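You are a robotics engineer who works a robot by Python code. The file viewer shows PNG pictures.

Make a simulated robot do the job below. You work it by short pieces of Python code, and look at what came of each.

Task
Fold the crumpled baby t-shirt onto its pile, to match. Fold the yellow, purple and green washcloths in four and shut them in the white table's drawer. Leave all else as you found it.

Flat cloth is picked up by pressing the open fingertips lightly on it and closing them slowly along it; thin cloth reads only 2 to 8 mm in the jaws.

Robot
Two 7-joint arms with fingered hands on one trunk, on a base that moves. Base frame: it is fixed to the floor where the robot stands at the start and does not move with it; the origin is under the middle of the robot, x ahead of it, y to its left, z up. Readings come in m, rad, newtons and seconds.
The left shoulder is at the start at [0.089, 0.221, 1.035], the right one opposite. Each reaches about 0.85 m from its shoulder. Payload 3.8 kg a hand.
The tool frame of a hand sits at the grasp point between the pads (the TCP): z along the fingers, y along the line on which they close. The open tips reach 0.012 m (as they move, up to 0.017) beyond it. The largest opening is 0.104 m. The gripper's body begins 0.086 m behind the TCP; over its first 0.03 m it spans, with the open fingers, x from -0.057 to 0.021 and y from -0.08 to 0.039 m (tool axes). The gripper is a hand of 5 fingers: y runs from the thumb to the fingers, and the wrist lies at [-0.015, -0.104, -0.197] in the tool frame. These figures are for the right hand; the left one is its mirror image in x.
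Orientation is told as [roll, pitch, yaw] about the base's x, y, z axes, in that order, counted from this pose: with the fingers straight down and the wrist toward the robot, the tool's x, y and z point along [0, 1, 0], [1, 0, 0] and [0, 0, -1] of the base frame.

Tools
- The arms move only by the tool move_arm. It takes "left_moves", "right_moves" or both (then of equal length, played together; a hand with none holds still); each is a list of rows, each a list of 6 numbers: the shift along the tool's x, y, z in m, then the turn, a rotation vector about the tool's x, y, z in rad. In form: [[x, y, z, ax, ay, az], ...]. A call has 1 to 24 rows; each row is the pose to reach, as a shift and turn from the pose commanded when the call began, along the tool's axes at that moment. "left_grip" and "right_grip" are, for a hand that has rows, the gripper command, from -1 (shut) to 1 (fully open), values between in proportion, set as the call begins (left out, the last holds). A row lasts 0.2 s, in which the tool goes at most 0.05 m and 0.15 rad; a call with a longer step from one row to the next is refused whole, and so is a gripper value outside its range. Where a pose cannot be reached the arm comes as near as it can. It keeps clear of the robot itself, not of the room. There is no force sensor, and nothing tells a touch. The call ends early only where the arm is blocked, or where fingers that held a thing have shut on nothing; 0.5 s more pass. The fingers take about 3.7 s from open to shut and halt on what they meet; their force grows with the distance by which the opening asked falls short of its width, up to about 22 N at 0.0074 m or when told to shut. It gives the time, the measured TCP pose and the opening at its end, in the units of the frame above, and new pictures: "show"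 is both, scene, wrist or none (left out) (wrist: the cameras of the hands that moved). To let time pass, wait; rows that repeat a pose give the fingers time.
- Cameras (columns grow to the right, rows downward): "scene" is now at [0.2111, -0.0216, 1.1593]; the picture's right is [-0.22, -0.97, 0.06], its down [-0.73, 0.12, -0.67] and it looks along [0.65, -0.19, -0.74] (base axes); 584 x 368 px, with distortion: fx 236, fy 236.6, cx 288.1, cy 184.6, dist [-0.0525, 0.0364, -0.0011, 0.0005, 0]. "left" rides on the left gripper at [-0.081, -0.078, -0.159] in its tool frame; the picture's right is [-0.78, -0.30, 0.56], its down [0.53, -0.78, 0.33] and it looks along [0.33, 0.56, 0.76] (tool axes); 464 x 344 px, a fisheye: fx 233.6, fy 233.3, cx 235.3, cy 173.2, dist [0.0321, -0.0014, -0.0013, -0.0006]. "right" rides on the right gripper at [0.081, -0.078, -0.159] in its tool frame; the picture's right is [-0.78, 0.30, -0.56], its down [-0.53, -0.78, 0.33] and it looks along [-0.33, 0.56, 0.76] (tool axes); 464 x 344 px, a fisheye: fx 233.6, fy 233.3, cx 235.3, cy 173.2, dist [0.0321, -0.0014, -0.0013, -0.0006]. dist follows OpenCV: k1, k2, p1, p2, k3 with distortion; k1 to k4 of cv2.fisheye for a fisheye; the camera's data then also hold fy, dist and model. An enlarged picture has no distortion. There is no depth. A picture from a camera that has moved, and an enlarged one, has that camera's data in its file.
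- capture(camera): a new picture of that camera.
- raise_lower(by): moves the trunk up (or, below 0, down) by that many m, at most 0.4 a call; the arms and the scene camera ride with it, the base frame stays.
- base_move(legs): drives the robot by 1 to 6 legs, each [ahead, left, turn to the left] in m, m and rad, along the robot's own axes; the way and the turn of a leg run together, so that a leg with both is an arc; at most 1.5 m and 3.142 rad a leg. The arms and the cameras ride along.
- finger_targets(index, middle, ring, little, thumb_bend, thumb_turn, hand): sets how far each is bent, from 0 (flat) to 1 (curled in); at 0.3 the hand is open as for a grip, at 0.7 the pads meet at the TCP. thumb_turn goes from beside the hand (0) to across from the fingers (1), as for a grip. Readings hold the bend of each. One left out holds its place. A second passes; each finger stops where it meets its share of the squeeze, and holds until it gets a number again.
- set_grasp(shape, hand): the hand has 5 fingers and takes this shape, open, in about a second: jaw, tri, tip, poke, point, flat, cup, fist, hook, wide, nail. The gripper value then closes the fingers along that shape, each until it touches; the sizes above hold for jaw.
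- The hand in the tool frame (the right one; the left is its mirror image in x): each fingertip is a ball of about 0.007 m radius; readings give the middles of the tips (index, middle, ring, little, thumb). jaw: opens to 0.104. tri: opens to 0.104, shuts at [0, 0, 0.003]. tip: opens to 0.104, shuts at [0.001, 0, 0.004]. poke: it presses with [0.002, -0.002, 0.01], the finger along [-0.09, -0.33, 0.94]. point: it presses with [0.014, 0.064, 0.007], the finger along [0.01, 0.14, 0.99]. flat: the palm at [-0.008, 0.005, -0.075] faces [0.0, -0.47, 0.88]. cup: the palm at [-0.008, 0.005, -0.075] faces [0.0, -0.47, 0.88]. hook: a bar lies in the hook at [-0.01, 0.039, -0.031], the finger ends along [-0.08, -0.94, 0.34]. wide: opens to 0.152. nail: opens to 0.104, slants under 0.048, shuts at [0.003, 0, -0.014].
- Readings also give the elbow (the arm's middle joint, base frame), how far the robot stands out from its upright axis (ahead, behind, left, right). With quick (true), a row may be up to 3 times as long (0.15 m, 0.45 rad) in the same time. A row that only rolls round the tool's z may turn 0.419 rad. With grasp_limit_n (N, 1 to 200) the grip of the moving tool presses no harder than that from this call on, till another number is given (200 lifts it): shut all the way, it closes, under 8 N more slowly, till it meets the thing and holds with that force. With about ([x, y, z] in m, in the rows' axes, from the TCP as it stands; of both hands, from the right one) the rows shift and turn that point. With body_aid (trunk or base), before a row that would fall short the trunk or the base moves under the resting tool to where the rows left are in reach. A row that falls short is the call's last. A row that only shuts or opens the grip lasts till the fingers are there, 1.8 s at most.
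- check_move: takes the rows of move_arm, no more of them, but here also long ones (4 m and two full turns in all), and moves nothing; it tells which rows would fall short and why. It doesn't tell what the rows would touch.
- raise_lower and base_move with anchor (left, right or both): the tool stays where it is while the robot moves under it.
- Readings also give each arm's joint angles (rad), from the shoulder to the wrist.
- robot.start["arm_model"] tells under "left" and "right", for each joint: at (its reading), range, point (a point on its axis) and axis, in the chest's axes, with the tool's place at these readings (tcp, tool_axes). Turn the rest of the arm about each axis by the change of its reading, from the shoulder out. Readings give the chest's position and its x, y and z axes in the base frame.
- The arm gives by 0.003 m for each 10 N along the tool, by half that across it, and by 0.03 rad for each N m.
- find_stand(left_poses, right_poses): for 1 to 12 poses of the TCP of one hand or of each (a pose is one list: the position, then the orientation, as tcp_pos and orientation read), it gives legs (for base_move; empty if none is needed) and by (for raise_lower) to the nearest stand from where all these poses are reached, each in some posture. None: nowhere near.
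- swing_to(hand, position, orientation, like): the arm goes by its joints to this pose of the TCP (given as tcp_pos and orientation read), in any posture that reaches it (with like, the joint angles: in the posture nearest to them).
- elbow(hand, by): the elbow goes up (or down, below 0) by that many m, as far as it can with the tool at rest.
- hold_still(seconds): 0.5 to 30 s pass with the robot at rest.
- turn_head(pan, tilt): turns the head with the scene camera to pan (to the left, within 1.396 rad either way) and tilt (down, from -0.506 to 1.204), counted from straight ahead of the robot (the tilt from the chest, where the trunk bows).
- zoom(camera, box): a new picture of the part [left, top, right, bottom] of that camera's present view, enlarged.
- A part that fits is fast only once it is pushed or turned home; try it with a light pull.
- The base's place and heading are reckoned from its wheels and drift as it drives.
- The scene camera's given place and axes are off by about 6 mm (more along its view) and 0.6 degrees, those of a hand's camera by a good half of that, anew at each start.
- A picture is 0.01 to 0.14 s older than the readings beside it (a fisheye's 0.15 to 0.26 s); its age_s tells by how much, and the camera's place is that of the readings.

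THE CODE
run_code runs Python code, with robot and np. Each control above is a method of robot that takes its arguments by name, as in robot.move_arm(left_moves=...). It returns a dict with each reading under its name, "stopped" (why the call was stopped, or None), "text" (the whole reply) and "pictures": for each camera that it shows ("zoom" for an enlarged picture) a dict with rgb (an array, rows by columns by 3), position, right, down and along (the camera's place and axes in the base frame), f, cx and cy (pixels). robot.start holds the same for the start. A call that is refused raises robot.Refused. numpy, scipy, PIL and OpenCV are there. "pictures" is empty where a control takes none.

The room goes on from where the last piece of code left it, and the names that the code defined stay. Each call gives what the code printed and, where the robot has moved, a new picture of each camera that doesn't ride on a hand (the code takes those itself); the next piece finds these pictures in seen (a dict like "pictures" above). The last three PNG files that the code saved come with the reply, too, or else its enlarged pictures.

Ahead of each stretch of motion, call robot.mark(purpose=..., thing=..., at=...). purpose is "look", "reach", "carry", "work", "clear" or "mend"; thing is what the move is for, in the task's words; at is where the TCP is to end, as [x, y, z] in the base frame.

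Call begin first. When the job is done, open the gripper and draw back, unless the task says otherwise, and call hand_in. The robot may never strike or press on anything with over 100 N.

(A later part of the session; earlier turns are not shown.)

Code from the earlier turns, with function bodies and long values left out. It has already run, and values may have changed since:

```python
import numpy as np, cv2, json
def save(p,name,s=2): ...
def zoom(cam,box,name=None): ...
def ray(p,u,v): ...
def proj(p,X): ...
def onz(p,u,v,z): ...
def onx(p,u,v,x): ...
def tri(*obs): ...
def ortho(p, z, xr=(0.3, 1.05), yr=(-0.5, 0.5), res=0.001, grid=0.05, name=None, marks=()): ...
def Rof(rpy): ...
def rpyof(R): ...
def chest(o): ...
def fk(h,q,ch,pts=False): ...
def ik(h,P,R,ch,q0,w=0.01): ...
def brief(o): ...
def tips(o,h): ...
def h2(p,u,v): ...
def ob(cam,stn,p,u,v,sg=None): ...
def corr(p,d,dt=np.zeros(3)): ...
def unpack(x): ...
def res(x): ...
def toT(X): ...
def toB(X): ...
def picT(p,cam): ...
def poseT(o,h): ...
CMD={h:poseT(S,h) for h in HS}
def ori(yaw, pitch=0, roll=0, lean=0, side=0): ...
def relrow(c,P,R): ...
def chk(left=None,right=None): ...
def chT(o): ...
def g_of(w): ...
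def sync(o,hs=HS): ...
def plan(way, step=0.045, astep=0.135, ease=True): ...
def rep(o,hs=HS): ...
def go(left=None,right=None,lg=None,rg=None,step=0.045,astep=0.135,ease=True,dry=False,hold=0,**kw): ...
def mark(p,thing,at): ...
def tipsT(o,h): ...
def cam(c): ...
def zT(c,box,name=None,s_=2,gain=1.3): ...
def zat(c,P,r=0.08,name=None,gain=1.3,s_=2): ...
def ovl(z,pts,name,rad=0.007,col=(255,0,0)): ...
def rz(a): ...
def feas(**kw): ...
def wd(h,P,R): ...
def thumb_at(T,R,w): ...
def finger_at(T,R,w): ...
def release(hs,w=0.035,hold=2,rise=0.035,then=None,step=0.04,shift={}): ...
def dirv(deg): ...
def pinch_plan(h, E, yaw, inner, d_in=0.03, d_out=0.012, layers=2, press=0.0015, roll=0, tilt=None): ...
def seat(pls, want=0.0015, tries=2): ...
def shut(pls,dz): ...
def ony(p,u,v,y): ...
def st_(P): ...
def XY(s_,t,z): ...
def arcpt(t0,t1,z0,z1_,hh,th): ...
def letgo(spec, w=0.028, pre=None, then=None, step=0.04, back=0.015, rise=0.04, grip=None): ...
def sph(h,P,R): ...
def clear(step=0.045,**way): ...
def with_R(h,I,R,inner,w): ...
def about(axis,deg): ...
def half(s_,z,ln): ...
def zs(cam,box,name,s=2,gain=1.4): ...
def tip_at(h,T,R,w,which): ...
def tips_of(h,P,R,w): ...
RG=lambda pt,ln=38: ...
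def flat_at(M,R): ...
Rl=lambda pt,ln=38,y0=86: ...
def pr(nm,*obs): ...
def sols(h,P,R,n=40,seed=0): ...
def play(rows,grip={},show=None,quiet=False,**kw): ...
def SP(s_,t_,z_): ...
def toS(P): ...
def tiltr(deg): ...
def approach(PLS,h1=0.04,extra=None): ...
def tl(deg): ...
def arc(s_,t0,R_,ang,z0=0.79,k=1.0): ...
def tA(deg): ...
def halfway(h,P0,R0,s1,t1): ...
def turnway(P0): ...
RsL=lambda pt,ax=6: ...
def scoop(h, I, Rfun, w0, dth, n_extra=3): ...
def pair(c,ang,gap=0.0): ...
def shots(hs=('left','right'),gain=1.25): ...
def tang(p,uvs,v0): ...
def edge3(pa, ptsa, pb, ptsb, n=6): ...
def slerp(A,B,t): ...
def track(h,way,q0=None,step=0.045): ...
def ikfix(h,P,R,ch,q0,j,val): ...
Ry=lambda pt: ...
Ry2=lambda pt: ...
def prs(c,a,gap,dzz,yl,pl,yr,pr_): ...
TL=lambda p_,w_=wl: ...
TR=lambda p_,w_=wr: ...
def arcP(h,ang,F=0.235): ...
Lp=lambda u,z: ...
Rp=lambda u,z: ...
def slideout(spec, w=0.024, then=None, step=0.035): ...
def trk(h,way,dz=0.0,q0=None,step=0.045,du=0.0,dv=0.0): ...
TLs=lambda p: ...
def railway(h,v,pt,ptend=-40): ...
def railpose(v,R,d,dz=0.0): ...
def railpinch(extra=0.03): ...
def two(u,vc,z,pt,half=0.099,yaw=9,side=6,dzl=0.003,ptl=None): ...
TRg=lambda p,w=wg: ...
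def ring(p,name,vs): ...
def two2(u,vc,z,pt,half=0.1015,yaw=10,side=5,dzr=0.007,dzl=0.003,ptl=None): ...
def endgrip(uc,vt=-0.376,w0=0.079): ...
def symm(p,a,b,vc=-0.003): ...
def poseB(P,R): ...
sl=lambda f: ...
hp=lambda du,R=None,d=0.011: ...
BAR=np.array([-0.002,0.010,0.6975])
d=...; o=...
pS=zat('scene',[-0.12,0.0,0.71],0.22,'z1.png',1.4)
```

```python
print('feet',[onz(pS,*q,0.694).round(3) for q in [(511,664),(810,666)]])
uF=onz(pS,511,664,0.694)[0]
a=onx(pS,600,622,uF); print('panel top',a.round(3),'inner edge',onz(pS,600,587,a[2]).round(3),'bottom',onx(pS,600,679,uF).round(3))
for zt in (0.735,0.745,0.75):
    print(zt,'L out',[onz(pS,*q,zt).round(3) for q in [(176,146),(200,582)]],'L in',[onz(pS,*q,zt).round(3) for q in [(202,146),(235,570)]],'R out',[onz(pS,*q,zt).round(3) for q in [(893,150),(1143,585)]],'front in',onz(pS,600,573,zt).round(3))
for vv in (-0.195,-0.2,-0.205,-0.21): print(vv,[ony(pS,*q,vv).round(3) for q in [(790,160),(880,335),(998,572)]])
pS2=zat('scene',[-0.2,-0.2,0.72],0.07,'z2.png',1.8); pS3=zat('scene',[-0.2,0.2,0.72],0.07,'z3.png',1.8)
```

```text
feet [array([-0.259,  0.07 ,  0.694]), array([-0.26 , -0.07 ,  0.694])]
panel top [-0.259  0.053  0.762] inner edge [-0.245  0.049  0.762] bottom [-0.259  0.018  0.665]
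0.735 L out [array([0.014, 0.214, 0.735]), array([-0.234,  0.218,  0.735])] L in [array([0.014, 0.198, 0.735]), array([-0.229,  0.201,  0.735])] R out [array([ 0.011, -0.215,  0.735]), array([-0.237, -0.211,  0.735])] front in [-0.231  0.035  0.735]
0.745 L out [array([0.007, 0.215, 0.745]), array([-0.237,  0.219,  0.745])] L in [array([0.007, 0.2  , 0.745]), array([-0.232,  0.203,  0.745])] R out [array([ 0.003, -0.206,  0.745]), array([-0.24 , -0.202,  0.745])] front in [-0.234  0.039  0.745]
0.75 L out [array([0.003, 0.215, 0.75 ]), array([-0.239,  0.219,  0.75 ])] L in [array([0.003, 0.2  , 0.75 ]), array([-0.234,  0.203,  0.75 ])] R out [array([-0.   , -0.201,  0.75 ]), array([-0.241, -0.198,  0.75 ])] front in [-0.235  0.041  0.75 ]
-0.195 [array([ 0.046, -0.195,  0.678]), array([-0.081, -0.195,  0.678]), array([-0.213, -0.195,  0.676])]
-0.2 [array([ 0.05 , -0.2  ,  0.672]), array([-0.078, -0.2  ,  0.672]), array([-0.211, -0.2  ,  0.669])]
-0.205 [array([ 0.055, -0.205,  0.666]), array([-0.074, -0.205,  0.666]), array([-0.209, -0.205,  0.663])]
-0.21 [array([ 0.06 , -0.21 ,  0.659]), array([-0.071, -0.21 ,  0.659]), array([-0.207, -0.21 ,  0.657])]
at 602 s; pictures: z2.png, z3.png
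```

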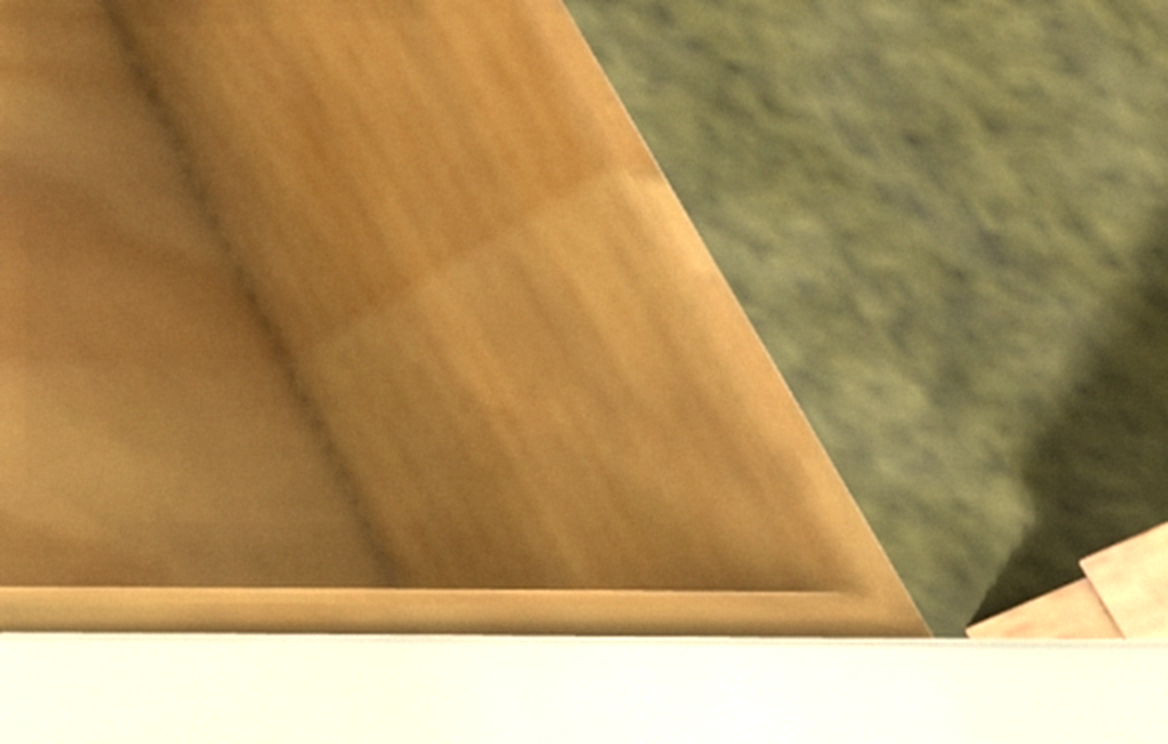

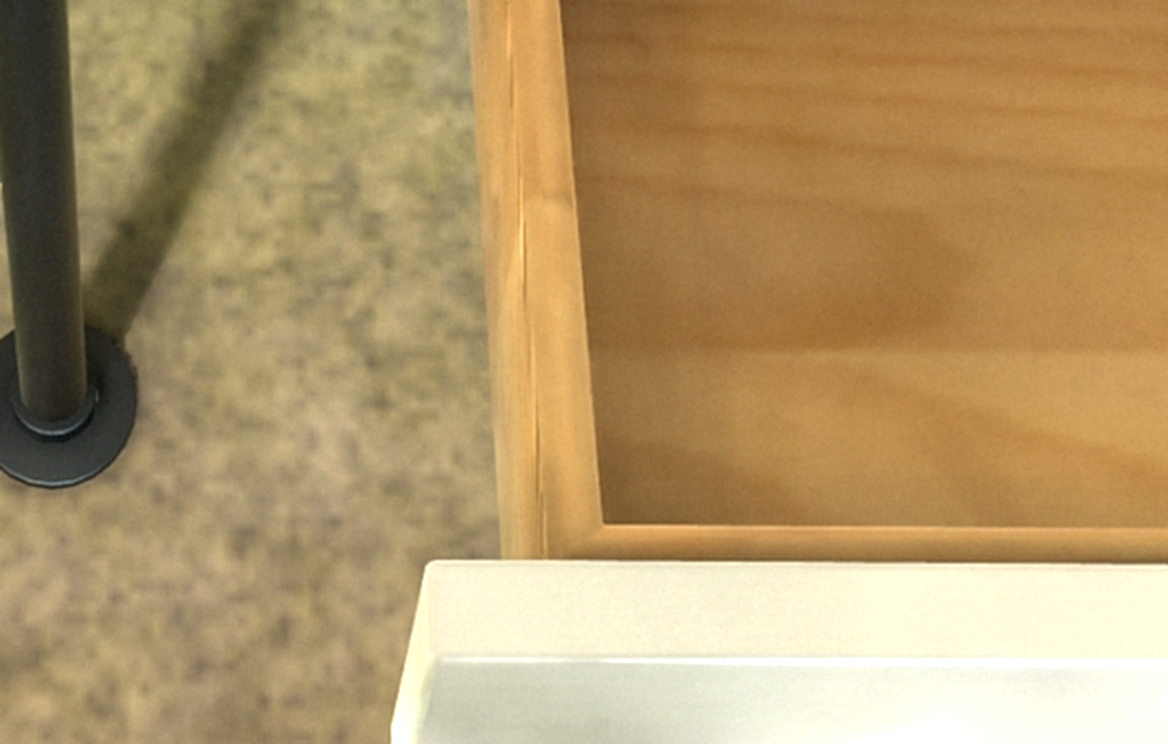

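```python
p=cam('scene'); pP=zat('scene',[0.05,-0.08,0.79],0.2,'z1.png',1.2)
Rk=ori(3,-43); wk=0.075
TI=lambda p,w=wk,R=None:(tip_at('right',p,Rk if R is None else R,w,'index'),Rk if R is None else R)
rel=[hp(-0.292),hp(-0.29),hp(-0.29),hp(-0.29),hp(-0.292),hp(-0.302),hp(-0.318)]
way=[(np.array([-0.322,0.0,0.74]),ori(4,-62)),(np.array([-0.29,-0.03,0.83]),ori(4,-50)),(np.array([-0.16,-0.06,0.85]),Rk),TI([0.0,-0.066,0.845])]
CM=CMD['right']; print(chk(right=rel)[:40]); print(feas(right=[rel[-1]]+way)); print(trk('right',[rel[-1]]+way).round(2))
```

```text
every row is in reach
right fingertips a
True
[[-0.73 -0.09  0.29  1.59  2.84 -1.17 -2.78  0.    0.  ]
 [-0.9  -0.09  0.3   1.85  2.83 -1.01 -2.7   0.    0.  ]
 [-1.03 -0.07  0.32  2.08  2.82 -0.83 -2.62  0.    0.  ]
 [-1.13 -0.    0.37  2.28  2.82 -0.62 -2.52  0.    0.  ]
 [-1.11  0.14  0.41  2.39  2.84 -0.38 -2.43  0.    0.  ]
 [-1.01  0.29  0.42  2.4   2.84 -0.18 -2.35  0.    0.  ]
 [-0.89  0.45  0.41  2.37  2.84 -0.   -2.25  0.    0.  ]
 [-0.75  0.6   0.36  2.3   2.84  0.12 -2.17  0.    0.  ]
 [-0.57  0.69  0.26  2.18  2.84  0.17 -2.13  0.    0.  ]
 [-0.37  0.73  0.13  2.03  2.84  0.17 -2.12  0.    0.  ]
 [-0.28  0.74  0.07  1.95  2.84  0.17 -2.12  0.    0.  ]]
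at 602 s; pictures: scene, z1.png
```

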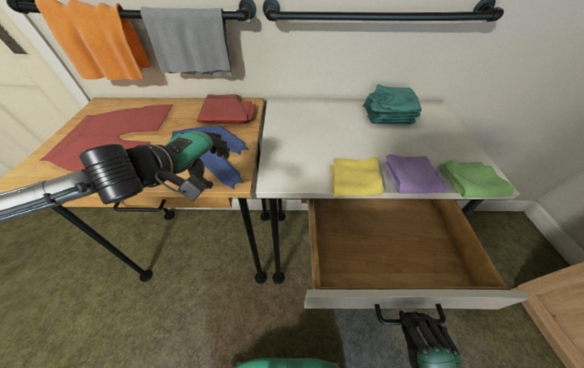

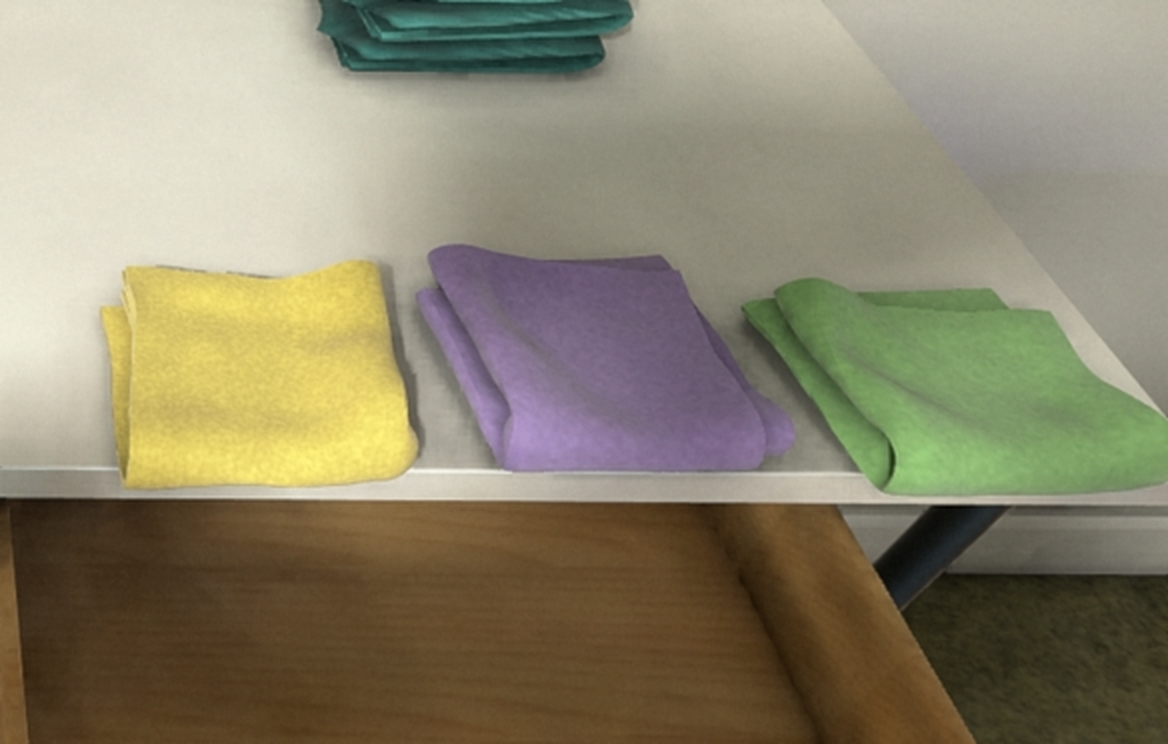

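```python
def lay_way(v,yaw=0):
    return [(np.array([-0.075,v,0.82]),ori(yaw,-27)),(np.array([-0.058,v,0.772]),ori(yaw,-25)),(np.array([-0.074,v,0.738]),ori(yaw,-22)),(np.array([-0.096,v,0.712]),ori(yaw,-17)),(np.array([-0.114,v,0.698]),ori(yaw,-13))]
def pick_way(v,yaw=3):
    R=ori(yaw,-43); return [TI([0.0,v,0.845],R=R),TI([0.03,v,0.802],R=R),(np.array([-0.008,v,0.80]),R),(np.array([-0.04,v,0.86]),ori(yaw,-35))]
for ym,pm in ((25,-45),(35,-40)):
    way=[(np.array([-0.322,0.0,0.74]),ori(12,-62)),(np.array([-0.29,-0.03,0.83]),ori(ym,pm)),(np.array([-0.17,-0.06,0.86]),ori(ym-8,-32))]
    seq=[rel[-1]]+way+pick_way(-0.07)+lay_way(0)+[(np.array([-0.12,0.03,0.80]),ori(0,-25))]+pick_way(0.09)+lay_way(0.13)+[(np.array([-0.12,0.1,0.82]),ori(0,-25)),(np.array([-0.1,-0.1,0.85]),ori(3,-35))]+pick_way(-0.245)+lay_way(-0.13)
    t=trk('right',seq,step=0.03); print(ym,t[:,7].max().round(4),t[:,8].max().round(3),'qmin',t[:,:7].min(0).round(2),'qmax',t[:,:7].max(0).round(2),'maxstep',np.abs(np.diff(t[:,:7],axis=0)).max(0).round(2))
print(t[::3].round(2))
```

```text
25 0.0001 0.001 qmin [-1.13 -0.27 -0.12  1.29 -0.19 -1.2  -2.78] qmax [ 0.12  0.83  0.7   2.41  2.84 -0.11 -0.11] maxstep [0.31 0.16 0.12 0.16 0.71 0.21 0.62]
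35 0.0004 0.005 qmin [-1.13 -0.09 -2.08  1.28  1.07 -1.2  -2.78] qmax [1.44 1.84 0.76 2.41 2.84 1.16 0.28] maxstep [0.59 0.2  0.7  0.16 0.24 0.13 0.29]
[[-0.7  -0.09  0.29  1.55  2.84 -1.2  -2.78  0.    0.  ]
 [-1.02  0.17  0.36  2.02  2.76 -0.9  -2.48  0.    0.  ]
 [-1.13  0.47  0.66  2.26  2.45 -0.73 -1.85  0.    0.  ]
 [-1.13  0.82  0.74  2.27  2.42 -0.38 -1.54  0.    0.  ]
 [-0.88  1.05  0.51  2.16  2.42 -0.02 -1.41  0.    0.  ]
 [-0.28  0.9  -0.02  1.94  2.33  0.24 -1.48  0.    0.  ]
 [-0.12  0.95 -0.17  1.88  2.43  0.29 -1.53  0.    0.  ]
 [-0.32  1.36 -0.09  2.19  2.84  0.59 -1.56  0.    0.  ]
 [ 0.54  1.31 -1.07  2.14  2.84  0.78 -1.49  0.    0.  ]
 [ 0.71  1.25 -1.38  2.02  2.84  0.76 -1.42  0.    0.  ]
 [ 1.34  1.33 -2.06  2.21  2.79  0.9  -1.24  0.    0.  ]
 [ 1.33  1.24 -2.02  2.27  2.61  1.09 -1.17  0.    0.  ]
 [ 1.28  1.   -1.98  1.97  2.45  1.11 -1.01  0.    0.  ]
 [ 1.37  1.06 -1.95  2.1   2.64  1.08 -1.16  0.    0.  ]
 [ 0.71  1.02 -1.23  2.26  2.84  1.16 -1.65  0.    0.  ]
 [ 0.62  0.89 -1.22  2.04  2.82  1.07 -1.64  0.    0.  ]
 [ 0.19  0.79 -0.84  2.1   2.82  1.02 -1.92  0.    0.  ]
 [ 0.15  0.95 -0.74  2.35  2.84  1.1  -1.89  0.    0.  ]
 [-0.02  1.38 -0.56  2.41  2.75  0.89 -1.51  0.    0.  ]
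 [ 0.    1.77 -0.68  2.29  2.41  0.76 -0.87  0.    0.  ]
 [ 0.04  1.83 -0.79  2.05  2.01  0.7  -0.39  0.    0.  ]
 [ 0.03  1.68 -0.73  1.69  1.62  0.63 -0.01  0.    0.  ]
 [ 0.31  1.27 -0.78  1.28  1.07  0.49  0.28  0.    0.  ]
 [ 0.23  1.68 -0.77  1.65  1.51  0.41  0.1   0.    0.  ]
 [ 0.13  1.79 -0.74  1.97  2.19  0.46 -0.52  0.    0.  ]
 [ 0.09  1.5  -0.63  1.92  2.62  0.42 -1.14  0.    0.  ]
 [ 0.12  1.42 -0.76  1.84  2.78  0.37 -1.35  0.    0.  ]]
at 602 s; pictures: none, as the robot has not moved
```

```python
import itertools
res=[]
for y1,p1,y2,p2,z2 in itertools.product((10,22),(-50,-40),(12,25),(-28,-18),(0.81,0.84)):
    way=[(np.array([-0.325,0.0,0.735]),ori(8,-60)),(np.array([-0.30,-0.025,0.805]),ori(y1,p1)),(np.array([-0.20,-0.05,z2]),ori(y2,p2)),(np.array([-0.09,-0.07,0.84]),ori(8,-30))]
    seq=[rel[-1]]+way+pick_way(-0.07)[:2]
    t=trk('right',seq,step=0.03); res.append((np.abs(t[:,5]).min().round(2),t[:,7].max().round(4),t[:,3].max().round(2),t[-1,:7].round(2),(y1,p1,y2,p2,z2),np.abs(np.diff(t[:,4])).max().round(2)))
res.sort(key=lambda r:-r[0])
for r in res[:10]: print(r)
```

```text
(np.float64(0.15), np.float64(0.0001), np.float64(2.44), array([-0.1 ,  0.46,  0.11,  1.74,  1.06, -0.15, -0.6 ]), (10, -40, 12, -18, 0.81), np.float64(0.65))
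(np.float64(0.14), np.float64(0.0001), np.float64(2.44), array([-0.1 ,  0.47,  0.1 ,  1.74,  1.02, -0.14, -0.55]), (10, -50, 12, -28, 0.84), np.float64(0.98))
(np.float64(0.13), np.float64(0.0003), np.float64(2.49), array([-0.1 ,  0.48,  0.09,  1.74,  1.  , -0.13, -0.51]), (10, -50, 12, -18, 0.84), np.float64(0.88))
(np.float64(0.13), np.float64(0.003), np.float64(2.49), array([-0.11,  0.49,  0.09,  1.74,  0.99, -0.13, -0.5 ]), (10, -40, 12, -18, 0.84), np.float64(0.47))
(np.float64(0.13), np.float64(0.0001), np.float64(2.43), array([-0.11,  0.49,  0.09,  1.74,  0.99, -0.13, -0.5 ]), (22, -50, 12, -28, 0.84), np.float64(0.98))
(np.float64(0.13), np.float64(0.0001), np.float64(2.4), array([-0.11,  0.49,  0.09,  1.74,  0.99, -0.13, -0.5 ]), (22, -50, 12, -18, 0.81), np.float64(0.94))
(np.float64(0.12), np.float64(0.0001), np.float64(2.47), array([-0.11,  0.5 ,  0.08,  1.74,  0.94, -0.12, -0.43]), (10, -40, 12, -28, 0.84), np.float64(0.44))
(np.float64(0.12), np.float64(0.0001), np.float64(2.44), array([-0.11,  0.5 ,  0.08,  1.74,  0.96, -0.12, -0.46]), (22, -40, 12, -28, 0.84), np.float64(0.63))
(np.float64(0.12), np.float64(0.0001), np.float64(2.41), array([-0.11,  0.51,  0.07,  1.74,  0.93, -0.12, -0.42]), (22, -40, 12, -18, 0.81), np.float64(0.62))
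(np.float64(0.11), np.float64(0.0001), np.float64(2.48), array([-0.11,  0.51,  0.07,  1.74,  0.91, -0.11, -0.4 ]), (22, -50, 12, -18, 0.84), np.float64(0.69))
at 602 s; pictures: none, as the robot has not moved
```

```python
Rk=ori(3,-36); wk=0.07
TI=lambda p,w=wk,R=None:(tip_at('right',p,Rk if R is None else R,w,'index'),Rk if R is None else R)
way=[(np.array([-0.325,0.0,0.735]),ori(8,-60)),(np.array([-0.30,-0.025,0.805]),ori(10,-41)),(np.array([-0.20,-0.05,0.818]),ori(12,-21)),(np.array([-0.10,-0.068,0.83]),ori(7,-28)),TI([-0.005,-0.064,0.85])]
assert feas(right=[rel[-1]]+way); print(trk('right',[rel[-1]]+way,step=0.03)[:,:7].round(2))
mark('clear',"white table's drawer",rel[-1][0])
o=play({'right':rel},{'right':0.04})
mark('reach','purple washcloth',[0.0,-0.07,0.80])
o=go(right=way,rg=wk,step=0.032,astep=0.1); print(o['right_joint angles'],toT(o['right_elbow']))
shots(('right',)); pR=zat('right',[0.0,-0.07,0.79],0.09,'z2.png',1.4); pS=zat('scene',[0.02,-0.07,0.79],0.1,'z1.png',1.3)
```

```text
[[-0.7  -0.09  0.29  1.55  2.84 -1.2  -2.78]
 [-0.84 -0.06  0.29  1.74  2.81 -1.08 -2.71]
 [-0.97 -0.02  0.31  1.93  2.79 -0.92 -2.62]
 [-1.08  0.04  0.33  2.12  2.78 -0.74 -2.54]
 [-1.13  0.05  0.41  2.29  2.57 -0.57 -2.26]
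 [-1.13  0.15  0.47  2.4   2.24 -0.39 -1.84]
 [-1.13  0.4   0.5   2.44  1.8  -0.19 -1.24]
 [-0.88  0.29  0.53  2.44  1.18 -0.51 -0.67]
 [-0.7   0.35  0.52  2.41  0.98 -0.72 -0.43]
 [-0.59  0.36  0.49  2.36  0.92 -0.73 -0.38]
 [-0.48  0.37  0.45  2.3   0.87 -0.74 -0.34]
 [-0.38  0.37  0.41  2.24  0.82 -0.73 -0.32]
 [-0.29  0.36  0.37  2.16  0.78 -0.68 -0.32]
 [-0.2   0.32  0.32  2.08  0.74 -0.6  -0.33]
 [-0.16  0.31  0.3   2.04  0.72 -0.56 -0.34]]
t 603.5 rows 7 q2 [[-0.705, -0.082]]
  right T [-0.31   0.012  0.694] rpy [ -0.4 -68.    4.4] err mm [0.3 1.8 0.9] deg 0.2 open 0.0403
t 607.5 rows 15 q2 [[-0.176, 0.4]]
  right T [-0.041 -0.07   0.829] rpy [ -0.  -36.    3.1] err mm [0.6 2.  0.8] deg 0.1 open 0.0734
[-0.176, 0.4, 0.251, 2.028, 0.658, -0.508, -0.201] [-0.566 -0.068  0.888]
at 607 s; pictures: scene, right.png, z2.png, z1.png
```

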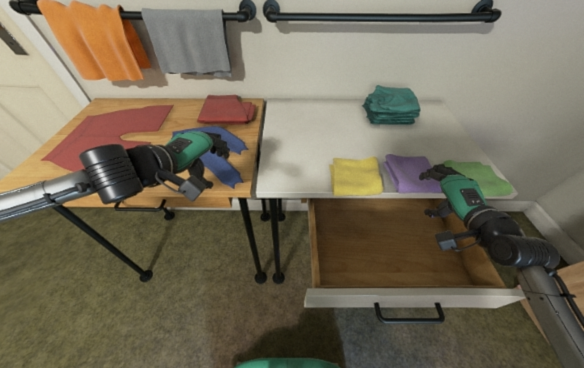

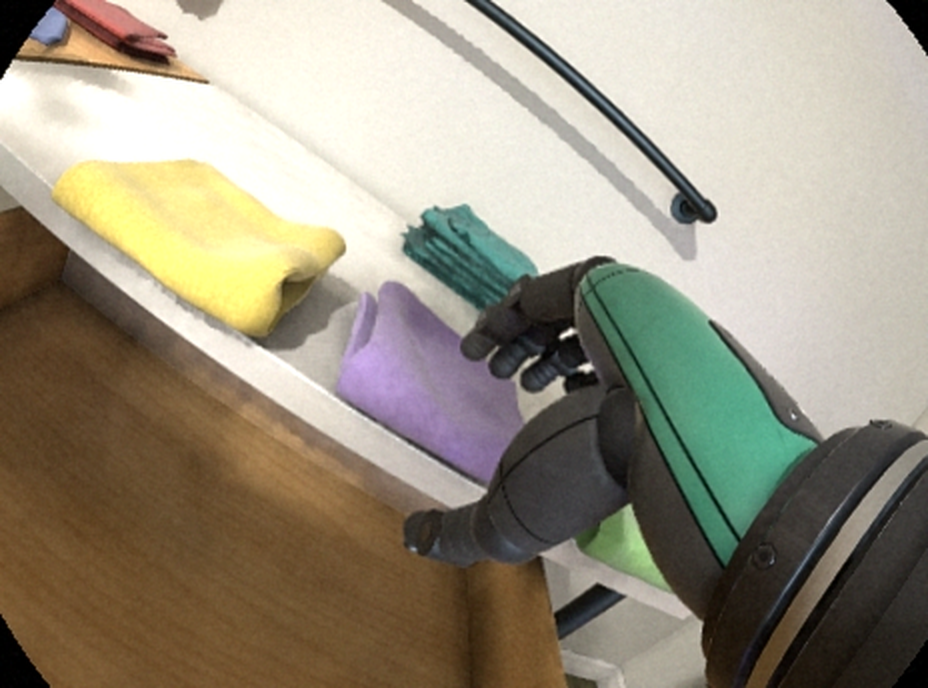

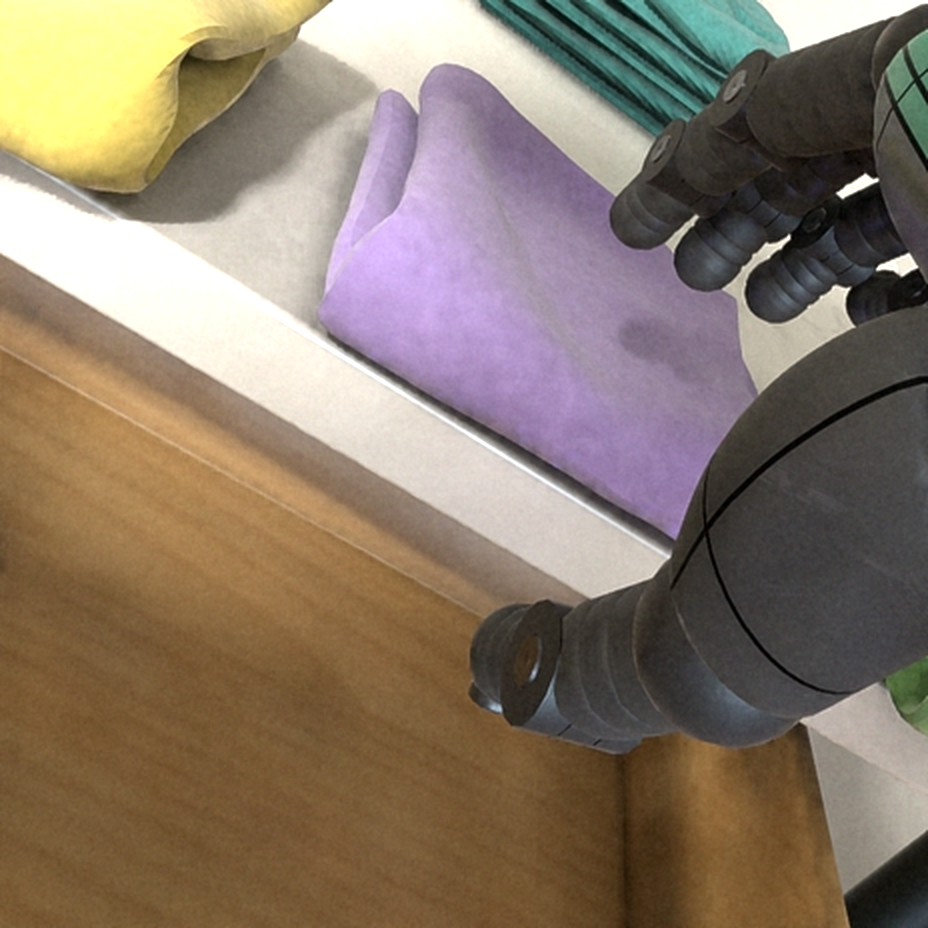

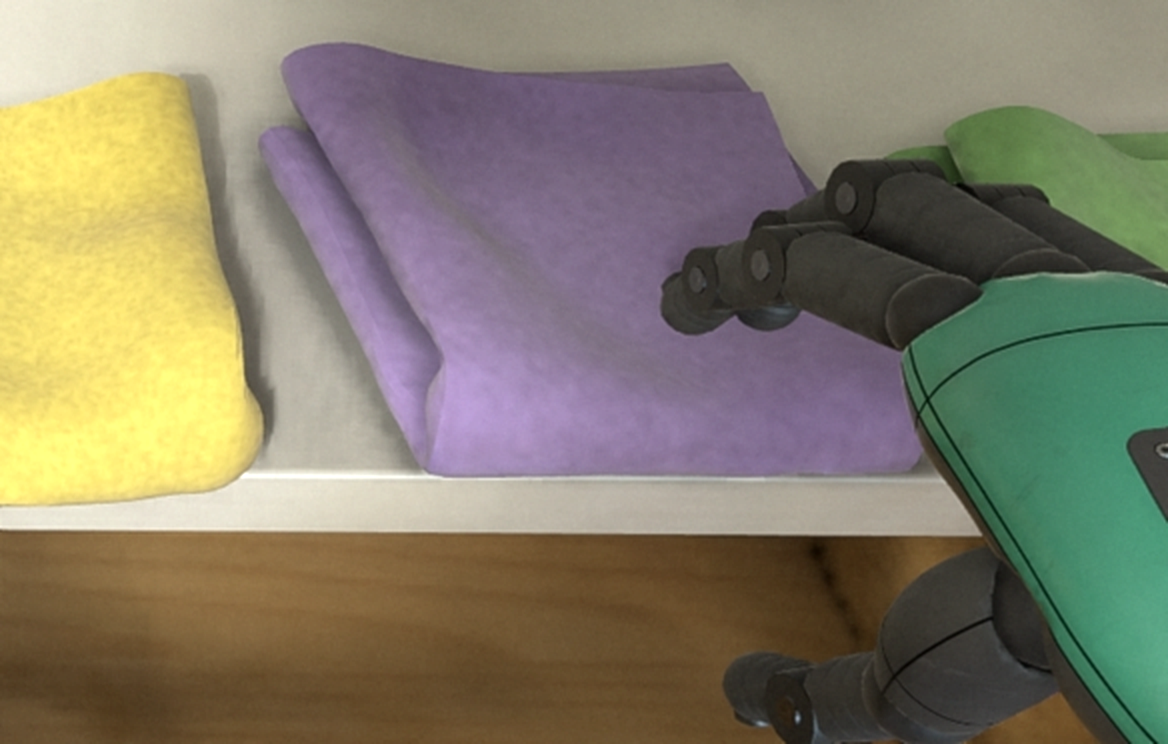

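```python
pD=zat('scene',[-0.12,0.0,0.71],0.22,'tmp.png',1.4)
print('floor edge'); edge3(pR,[(626,770),(628,850),(632,920)],pD,[(783,147),(790,160),(880,335),(998,572)])
print('wall top'); edge3(pR,[(810,740),(830,835),(848,920)],pD,[(890,146),(893,150),(1143,585)])
print('table top edge'); edge3(pR,[(200,262),(400,383),(640,532)],pS,[(0,470),(300,472),(600,476),(940,478)])
print('top edge on z',[onz(pR,*q,0.783).round(3) for q in [(200,262),(400,383),(640,532)]],'lower',[onx(pR,*q,-0.005).round(3) for q in [(100,318),(400,493)]])
print('back',[onz(pR,*q,0.667).round(3) for q in [(0,348),(250,487),(480,612)]])
pr('purple L corner',(pR,323,318),(pS,430,468))
print([onz(pS,*q).round(3) for q in [(430,468,0.79),(670,474,0.79),(918,462,0.79),(262,140,0.79),(728,64,0.795)]])
```

```text
floor edge
   [ 0.039 -0.194  0.68 ] [0.1 0.1]
   [ 0.02  -0.202  0.671] [0. 0.]
   [-0.006 -0.196  0.677] [0. 0.]
wall top
   [-0.003 -0.195  0.757] [1. 1.]
   [-0.019 -0.204  0.748] [0.1 0.1]
   [-0.04  -0.205  0.746] [0.1 0.1]
table top edge
   [-0.009  0.001  0.79 ] [0.1 0.1]
   [-0.011 -0.045  0.791] [0.1 0.1]
   [-0.01 -0.11  0.79] [0.1 0.1]
top edge on z [array([0.002, 0.001, 0.783]), array([ 0.002, -0.048,  0.783]), array([-0.   , -0.115,  0.783])] lower [array([-0.005,  0.011,  0.764]), array([-0.005, -0.062,  0.763])]
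back [array([0.089, 0.035, 0.667]), array([ 0.087, -0.051,  0.667]), array([ 0.086, -0.142,  0.667])]
purple L corner [-0.007 -0.024  0.791] [1.6 1.6]
[array([-0.008, -0.022,  0.79 ]), array([-0.01 , -0.079,  0.79 ]), array([-0.006, -0.14 ,  0.79 ]), array([ 0.106, -0.013,  0.79 ]), array([ 0.13 , -0.146,  0.795])]
at 607 s; pictures: tmp.png
```

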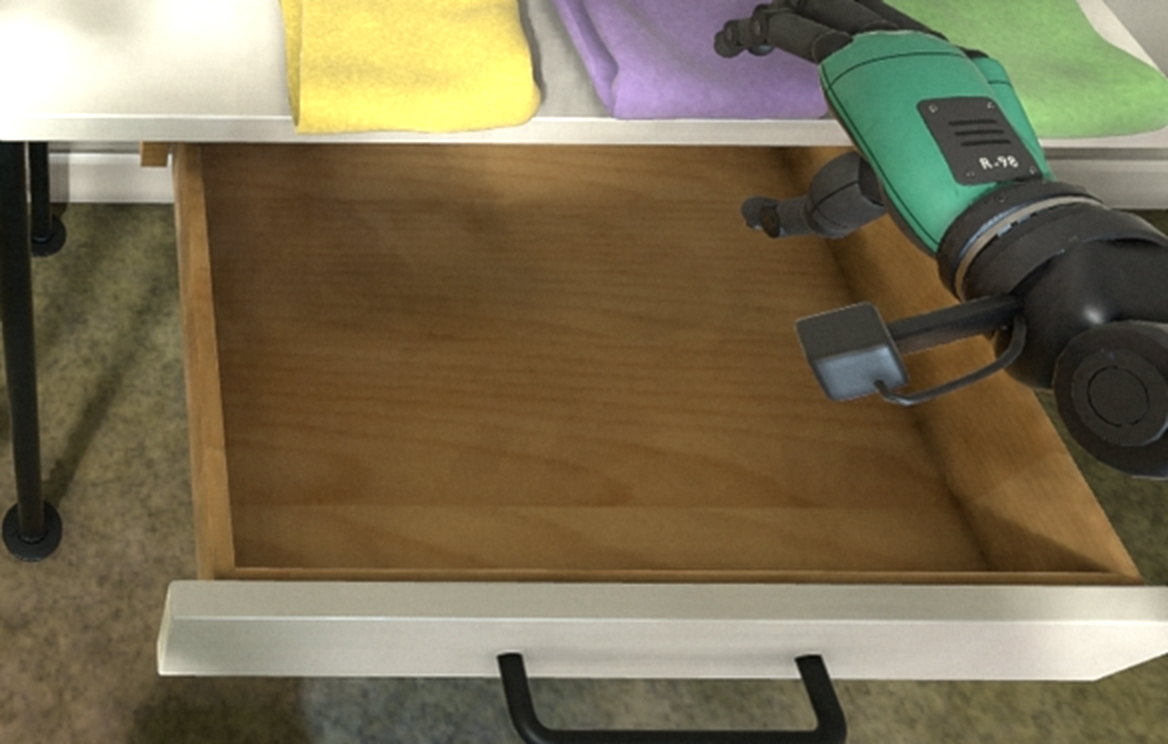

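```python
wk=0.073; vI=-0.072
way=[TI([0.026,vI,0.838]),TI([0.034,vI,0.822]),TI([0.034,vI,0.804])]
assert feas(right=way)
mark('reach','purple washcloth',way[-1][0])
o=go(right=way,step=0.016); print(tipsT(o,'right').round(3))
pR=zat('right',[0.0,-0.07,0.79],0.08,'z2.png',1.4); pS=zat('scene',[0.02,-0.07,0.79],0.1,'z1.png',1.3)
```

```text
t 609.1 rows 6 q2 [[-0.049, 0.45]]
  right T [-0.003 -0.078  0.784] rpy [ -0.  -36.2   3.2] err mm [-0.3  2.3  1.3] deg 0.3 open 0.0739
[[ 0.034 -0.07   0.806]
 [ 0.034 -0.087  0.806]
 [ 0.034 -0.103  0.808]
 [ 0.027 -0.119  0.821]
 [-0.035 -0.079  0.755]]
at 609 s; pictures: scene, z2.png, z1.png
```

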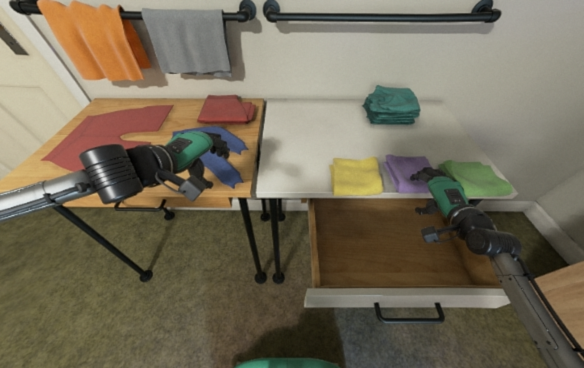

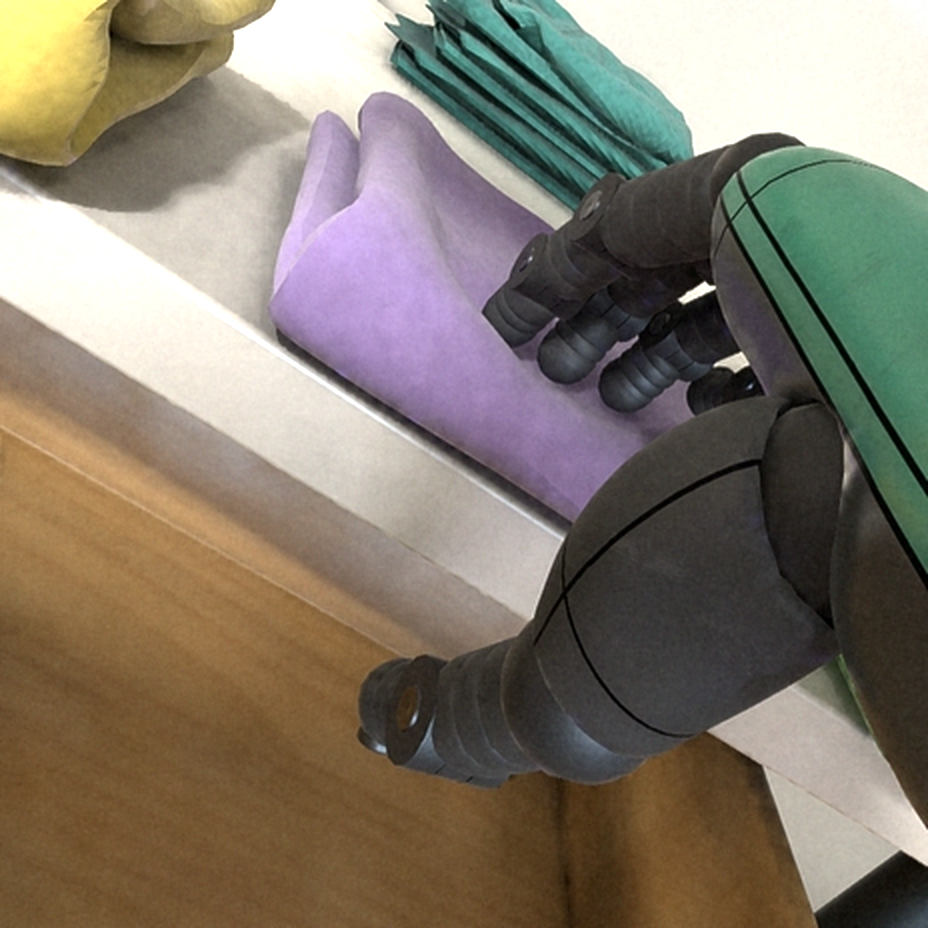

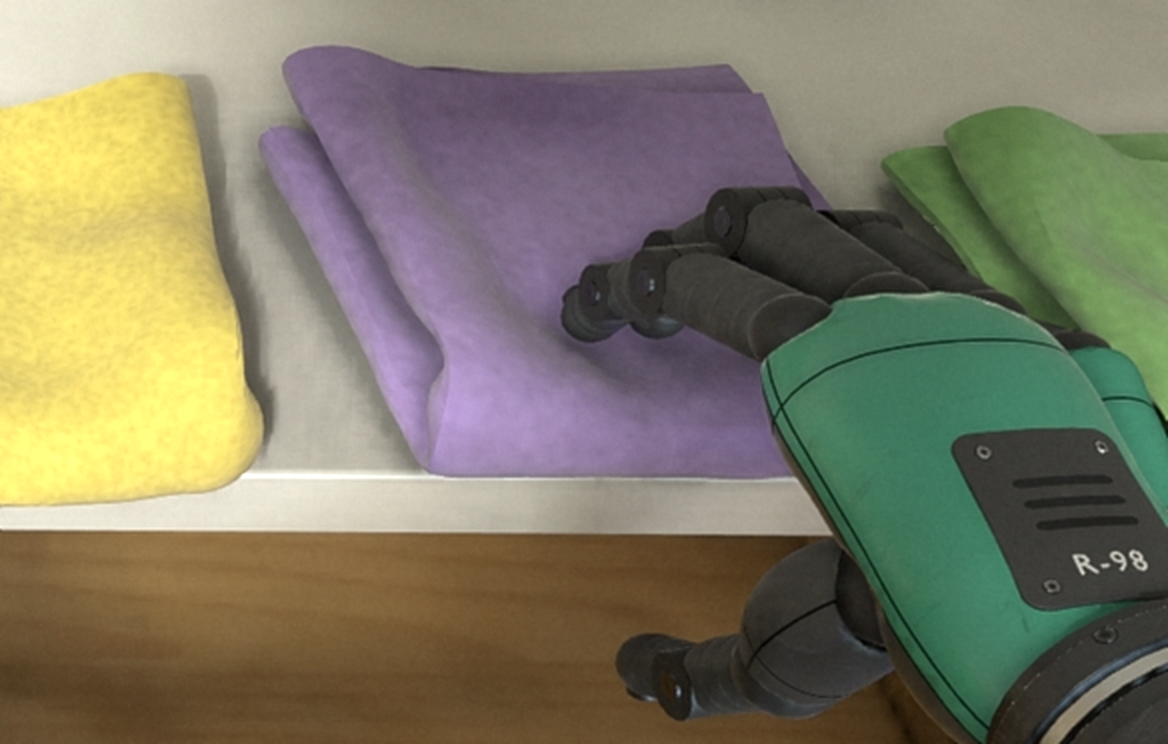

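```python
def packgrip(vI,u0,zI,w0,R=None,ue=0.0):
    ws=[w0-0.0056*i for i in range(1,int(np.ceil(w0/0.0056))+1)]
    f=lambda w:min(u0,-0.0205+ue+0.81*(max(w,0.010)+0.015))
    rows=[TI([f(w),vI,zI+(0.0 if w>0.016 else (0.016-w)*0.35)],max(w,0.010),R) for w in ws]
    return rows
rows=packgrip(vI,0.034,0.802,0.074)
for P,R in rows[::2]: print(P.round(3),end=' ')
mark('reach','purple washcloth',rows[-1][0])
o=play({'right':rows},{'right':0.0},grasp_limit_n=14)
T_=tipsT(o,'right'); print(T_.round(3),np.linalg.norm(T_[0]-T_[4]),np.linalg.norm(T_[1]-T_[4]))
pR=zat('right',[0.0,-0.07,0.79],0.08,'z2.png',1.4); pS=zat('scene',[0.02,-0.07,0.79],0.1,'z1.png',1.3); pL=zat('left',[0.02,-0.07,0.79],0.1,'z3.png',1.3)
```

```text
[-0.002 -0.08   0.781] [ 0.003 -0.08   0.784] [ 0.002 -0.079  0.787] [-0.002 -0.079  0.791] [-0.007 -0.079  0.794] [-0.011 -0.079  0.798] [-0.012 -0.079  0.803] t 612.5 rows 14 q2 [[-0.077, 0.412]]
  right T [-0.013 -0.077  0.806] rpy [  0.  -36.1   3.2] err mm [-0.2  1.9  1.4] deg 0.2 open 0.0
[[-0.006 -0.071  0.805]
 [-0.005 -0.088  0.804]
 [-0.011 -0.105  0.806]
 [-0.015 -0.119  0.818]
 [-0.026 -0.077  0.793]] 0.02472609957110096 0.026181291030046613
at 613 s; pictures: scene, z2.png, z1.png, z3.png
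```

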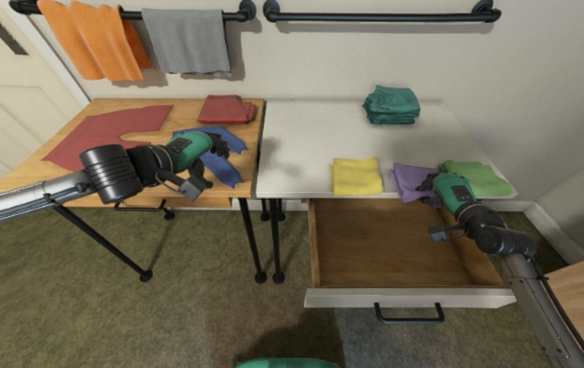

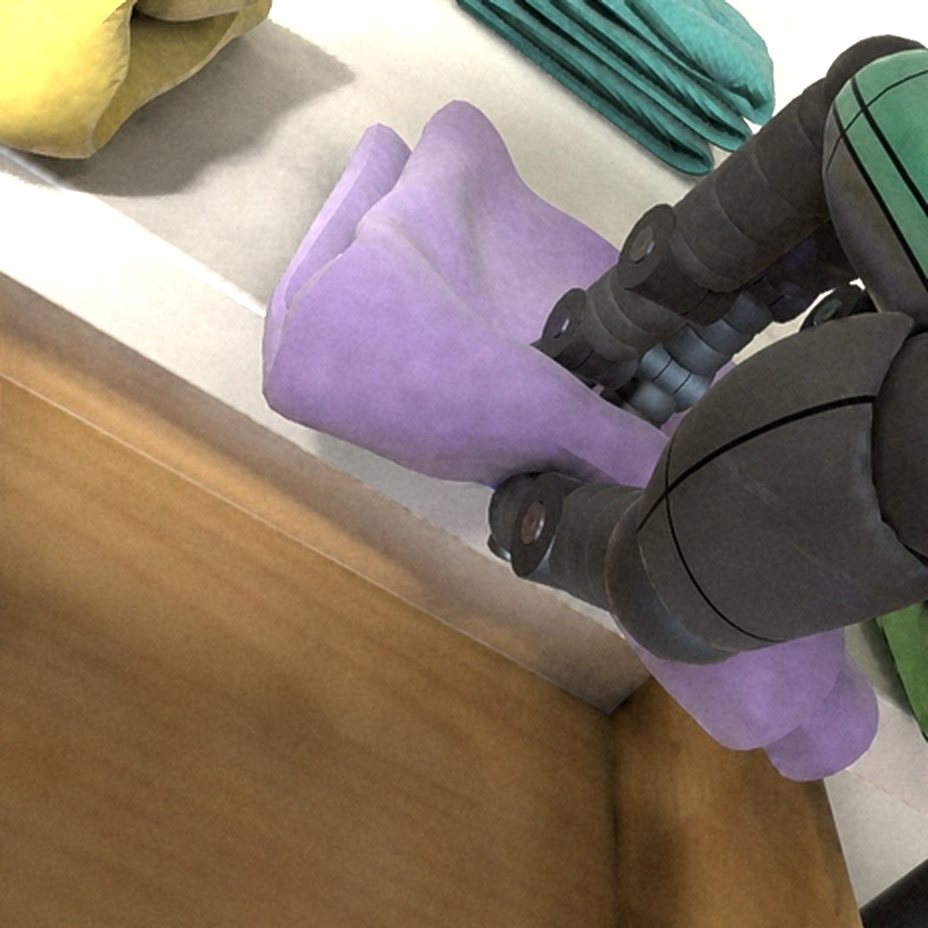

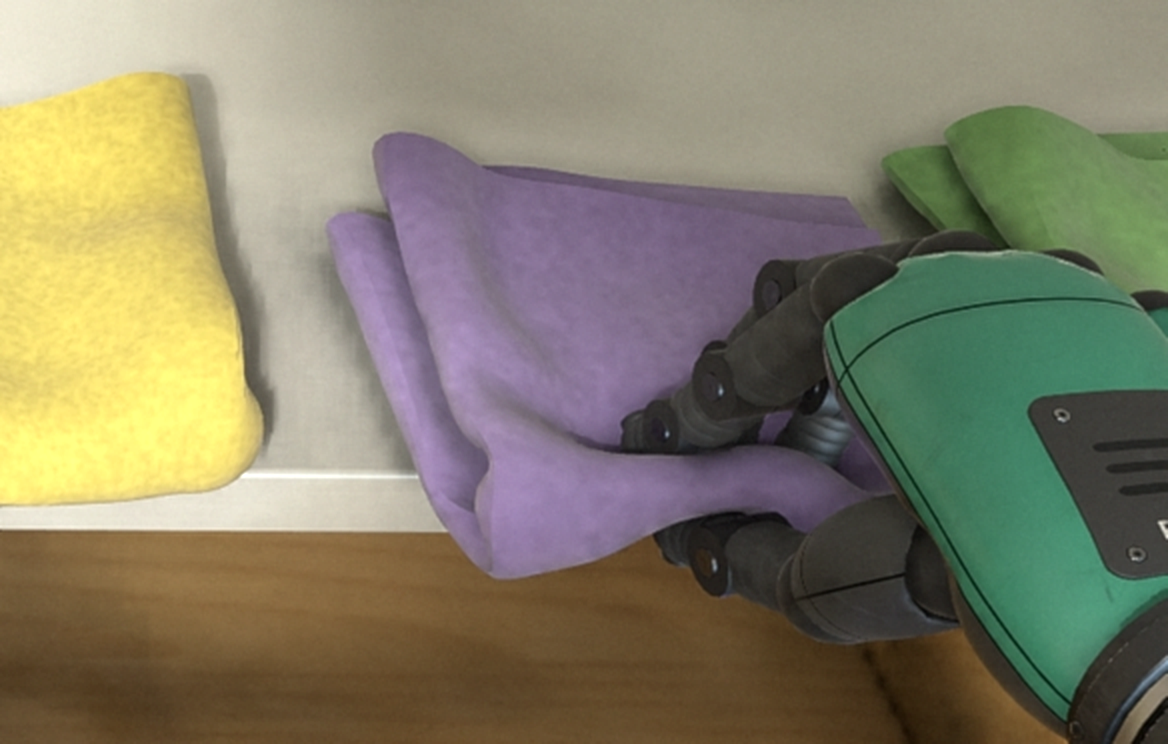

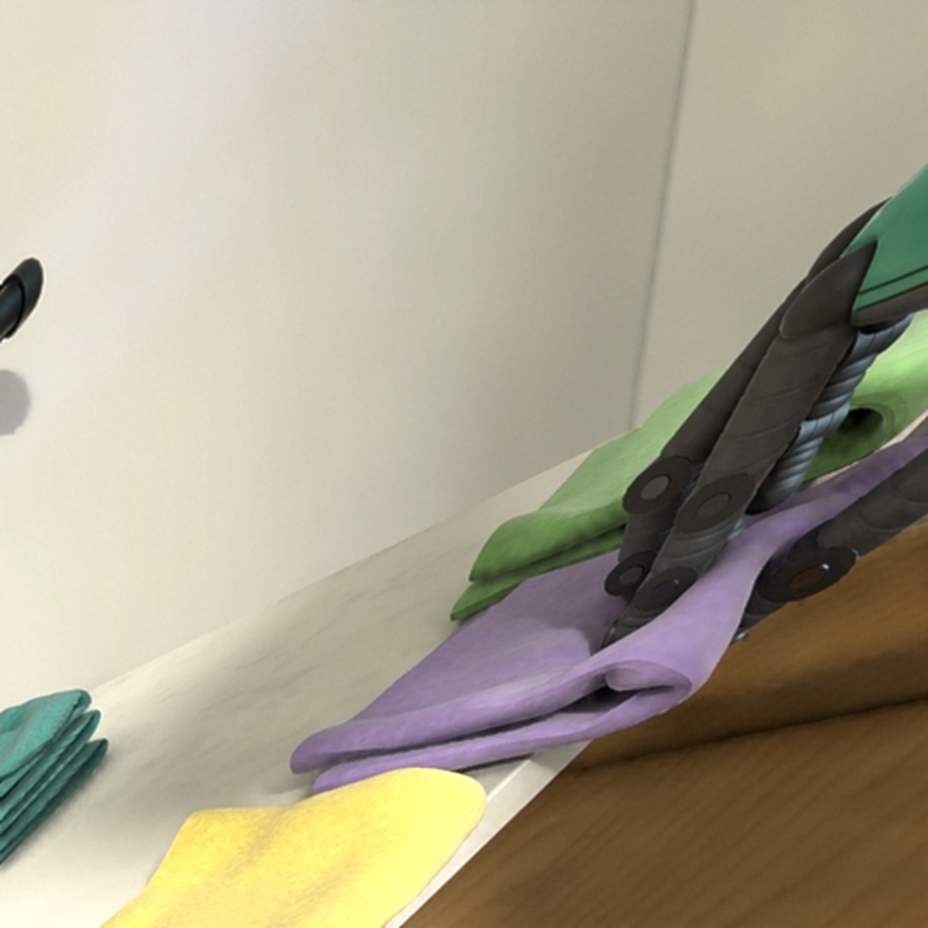

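```python
way=[(np.array([-0.022,-0.078,0.835]),ori(5,-38)),(np.array([-0.06,-0.072,0.858]),ori(8,-38)),(np.array([-0.098,-0.04,0.85]),ori(9,-36)),(np.array([-0.09,0.002,0.805]),ori(9,-33))]
assert feas(right=way)
mark('carry','purple washcloth',[-0.114,0.002,0.70])
o=go(right=way,step=0.022)
T_=tipsT(o,'right'); print(np.linalg.norm(T_[0]-T_[4]))
pR=zat('right',[-0.07,0.0,0.76],0.1,'z2.png',1.6); pS=zat('scene',[-0.07,0.0,0.75],0.13,'z1.png',1.4); pL=zat('left',[-0.06,0.0,0.76],0.1,'z3.png',1.5)
```

```text
t 615.9 rows 10 q2 [[-0.332, 0.325]]
  right T [-0.09   0.003  0.806] rpy [  0.2 -33.2   9. ] err mm [0.3 1.1 0.6] deg 0.3 open 0.0
0.021058489974354774
at 617 s; pictures: scene, z2.png, z1.png, z3.png
```

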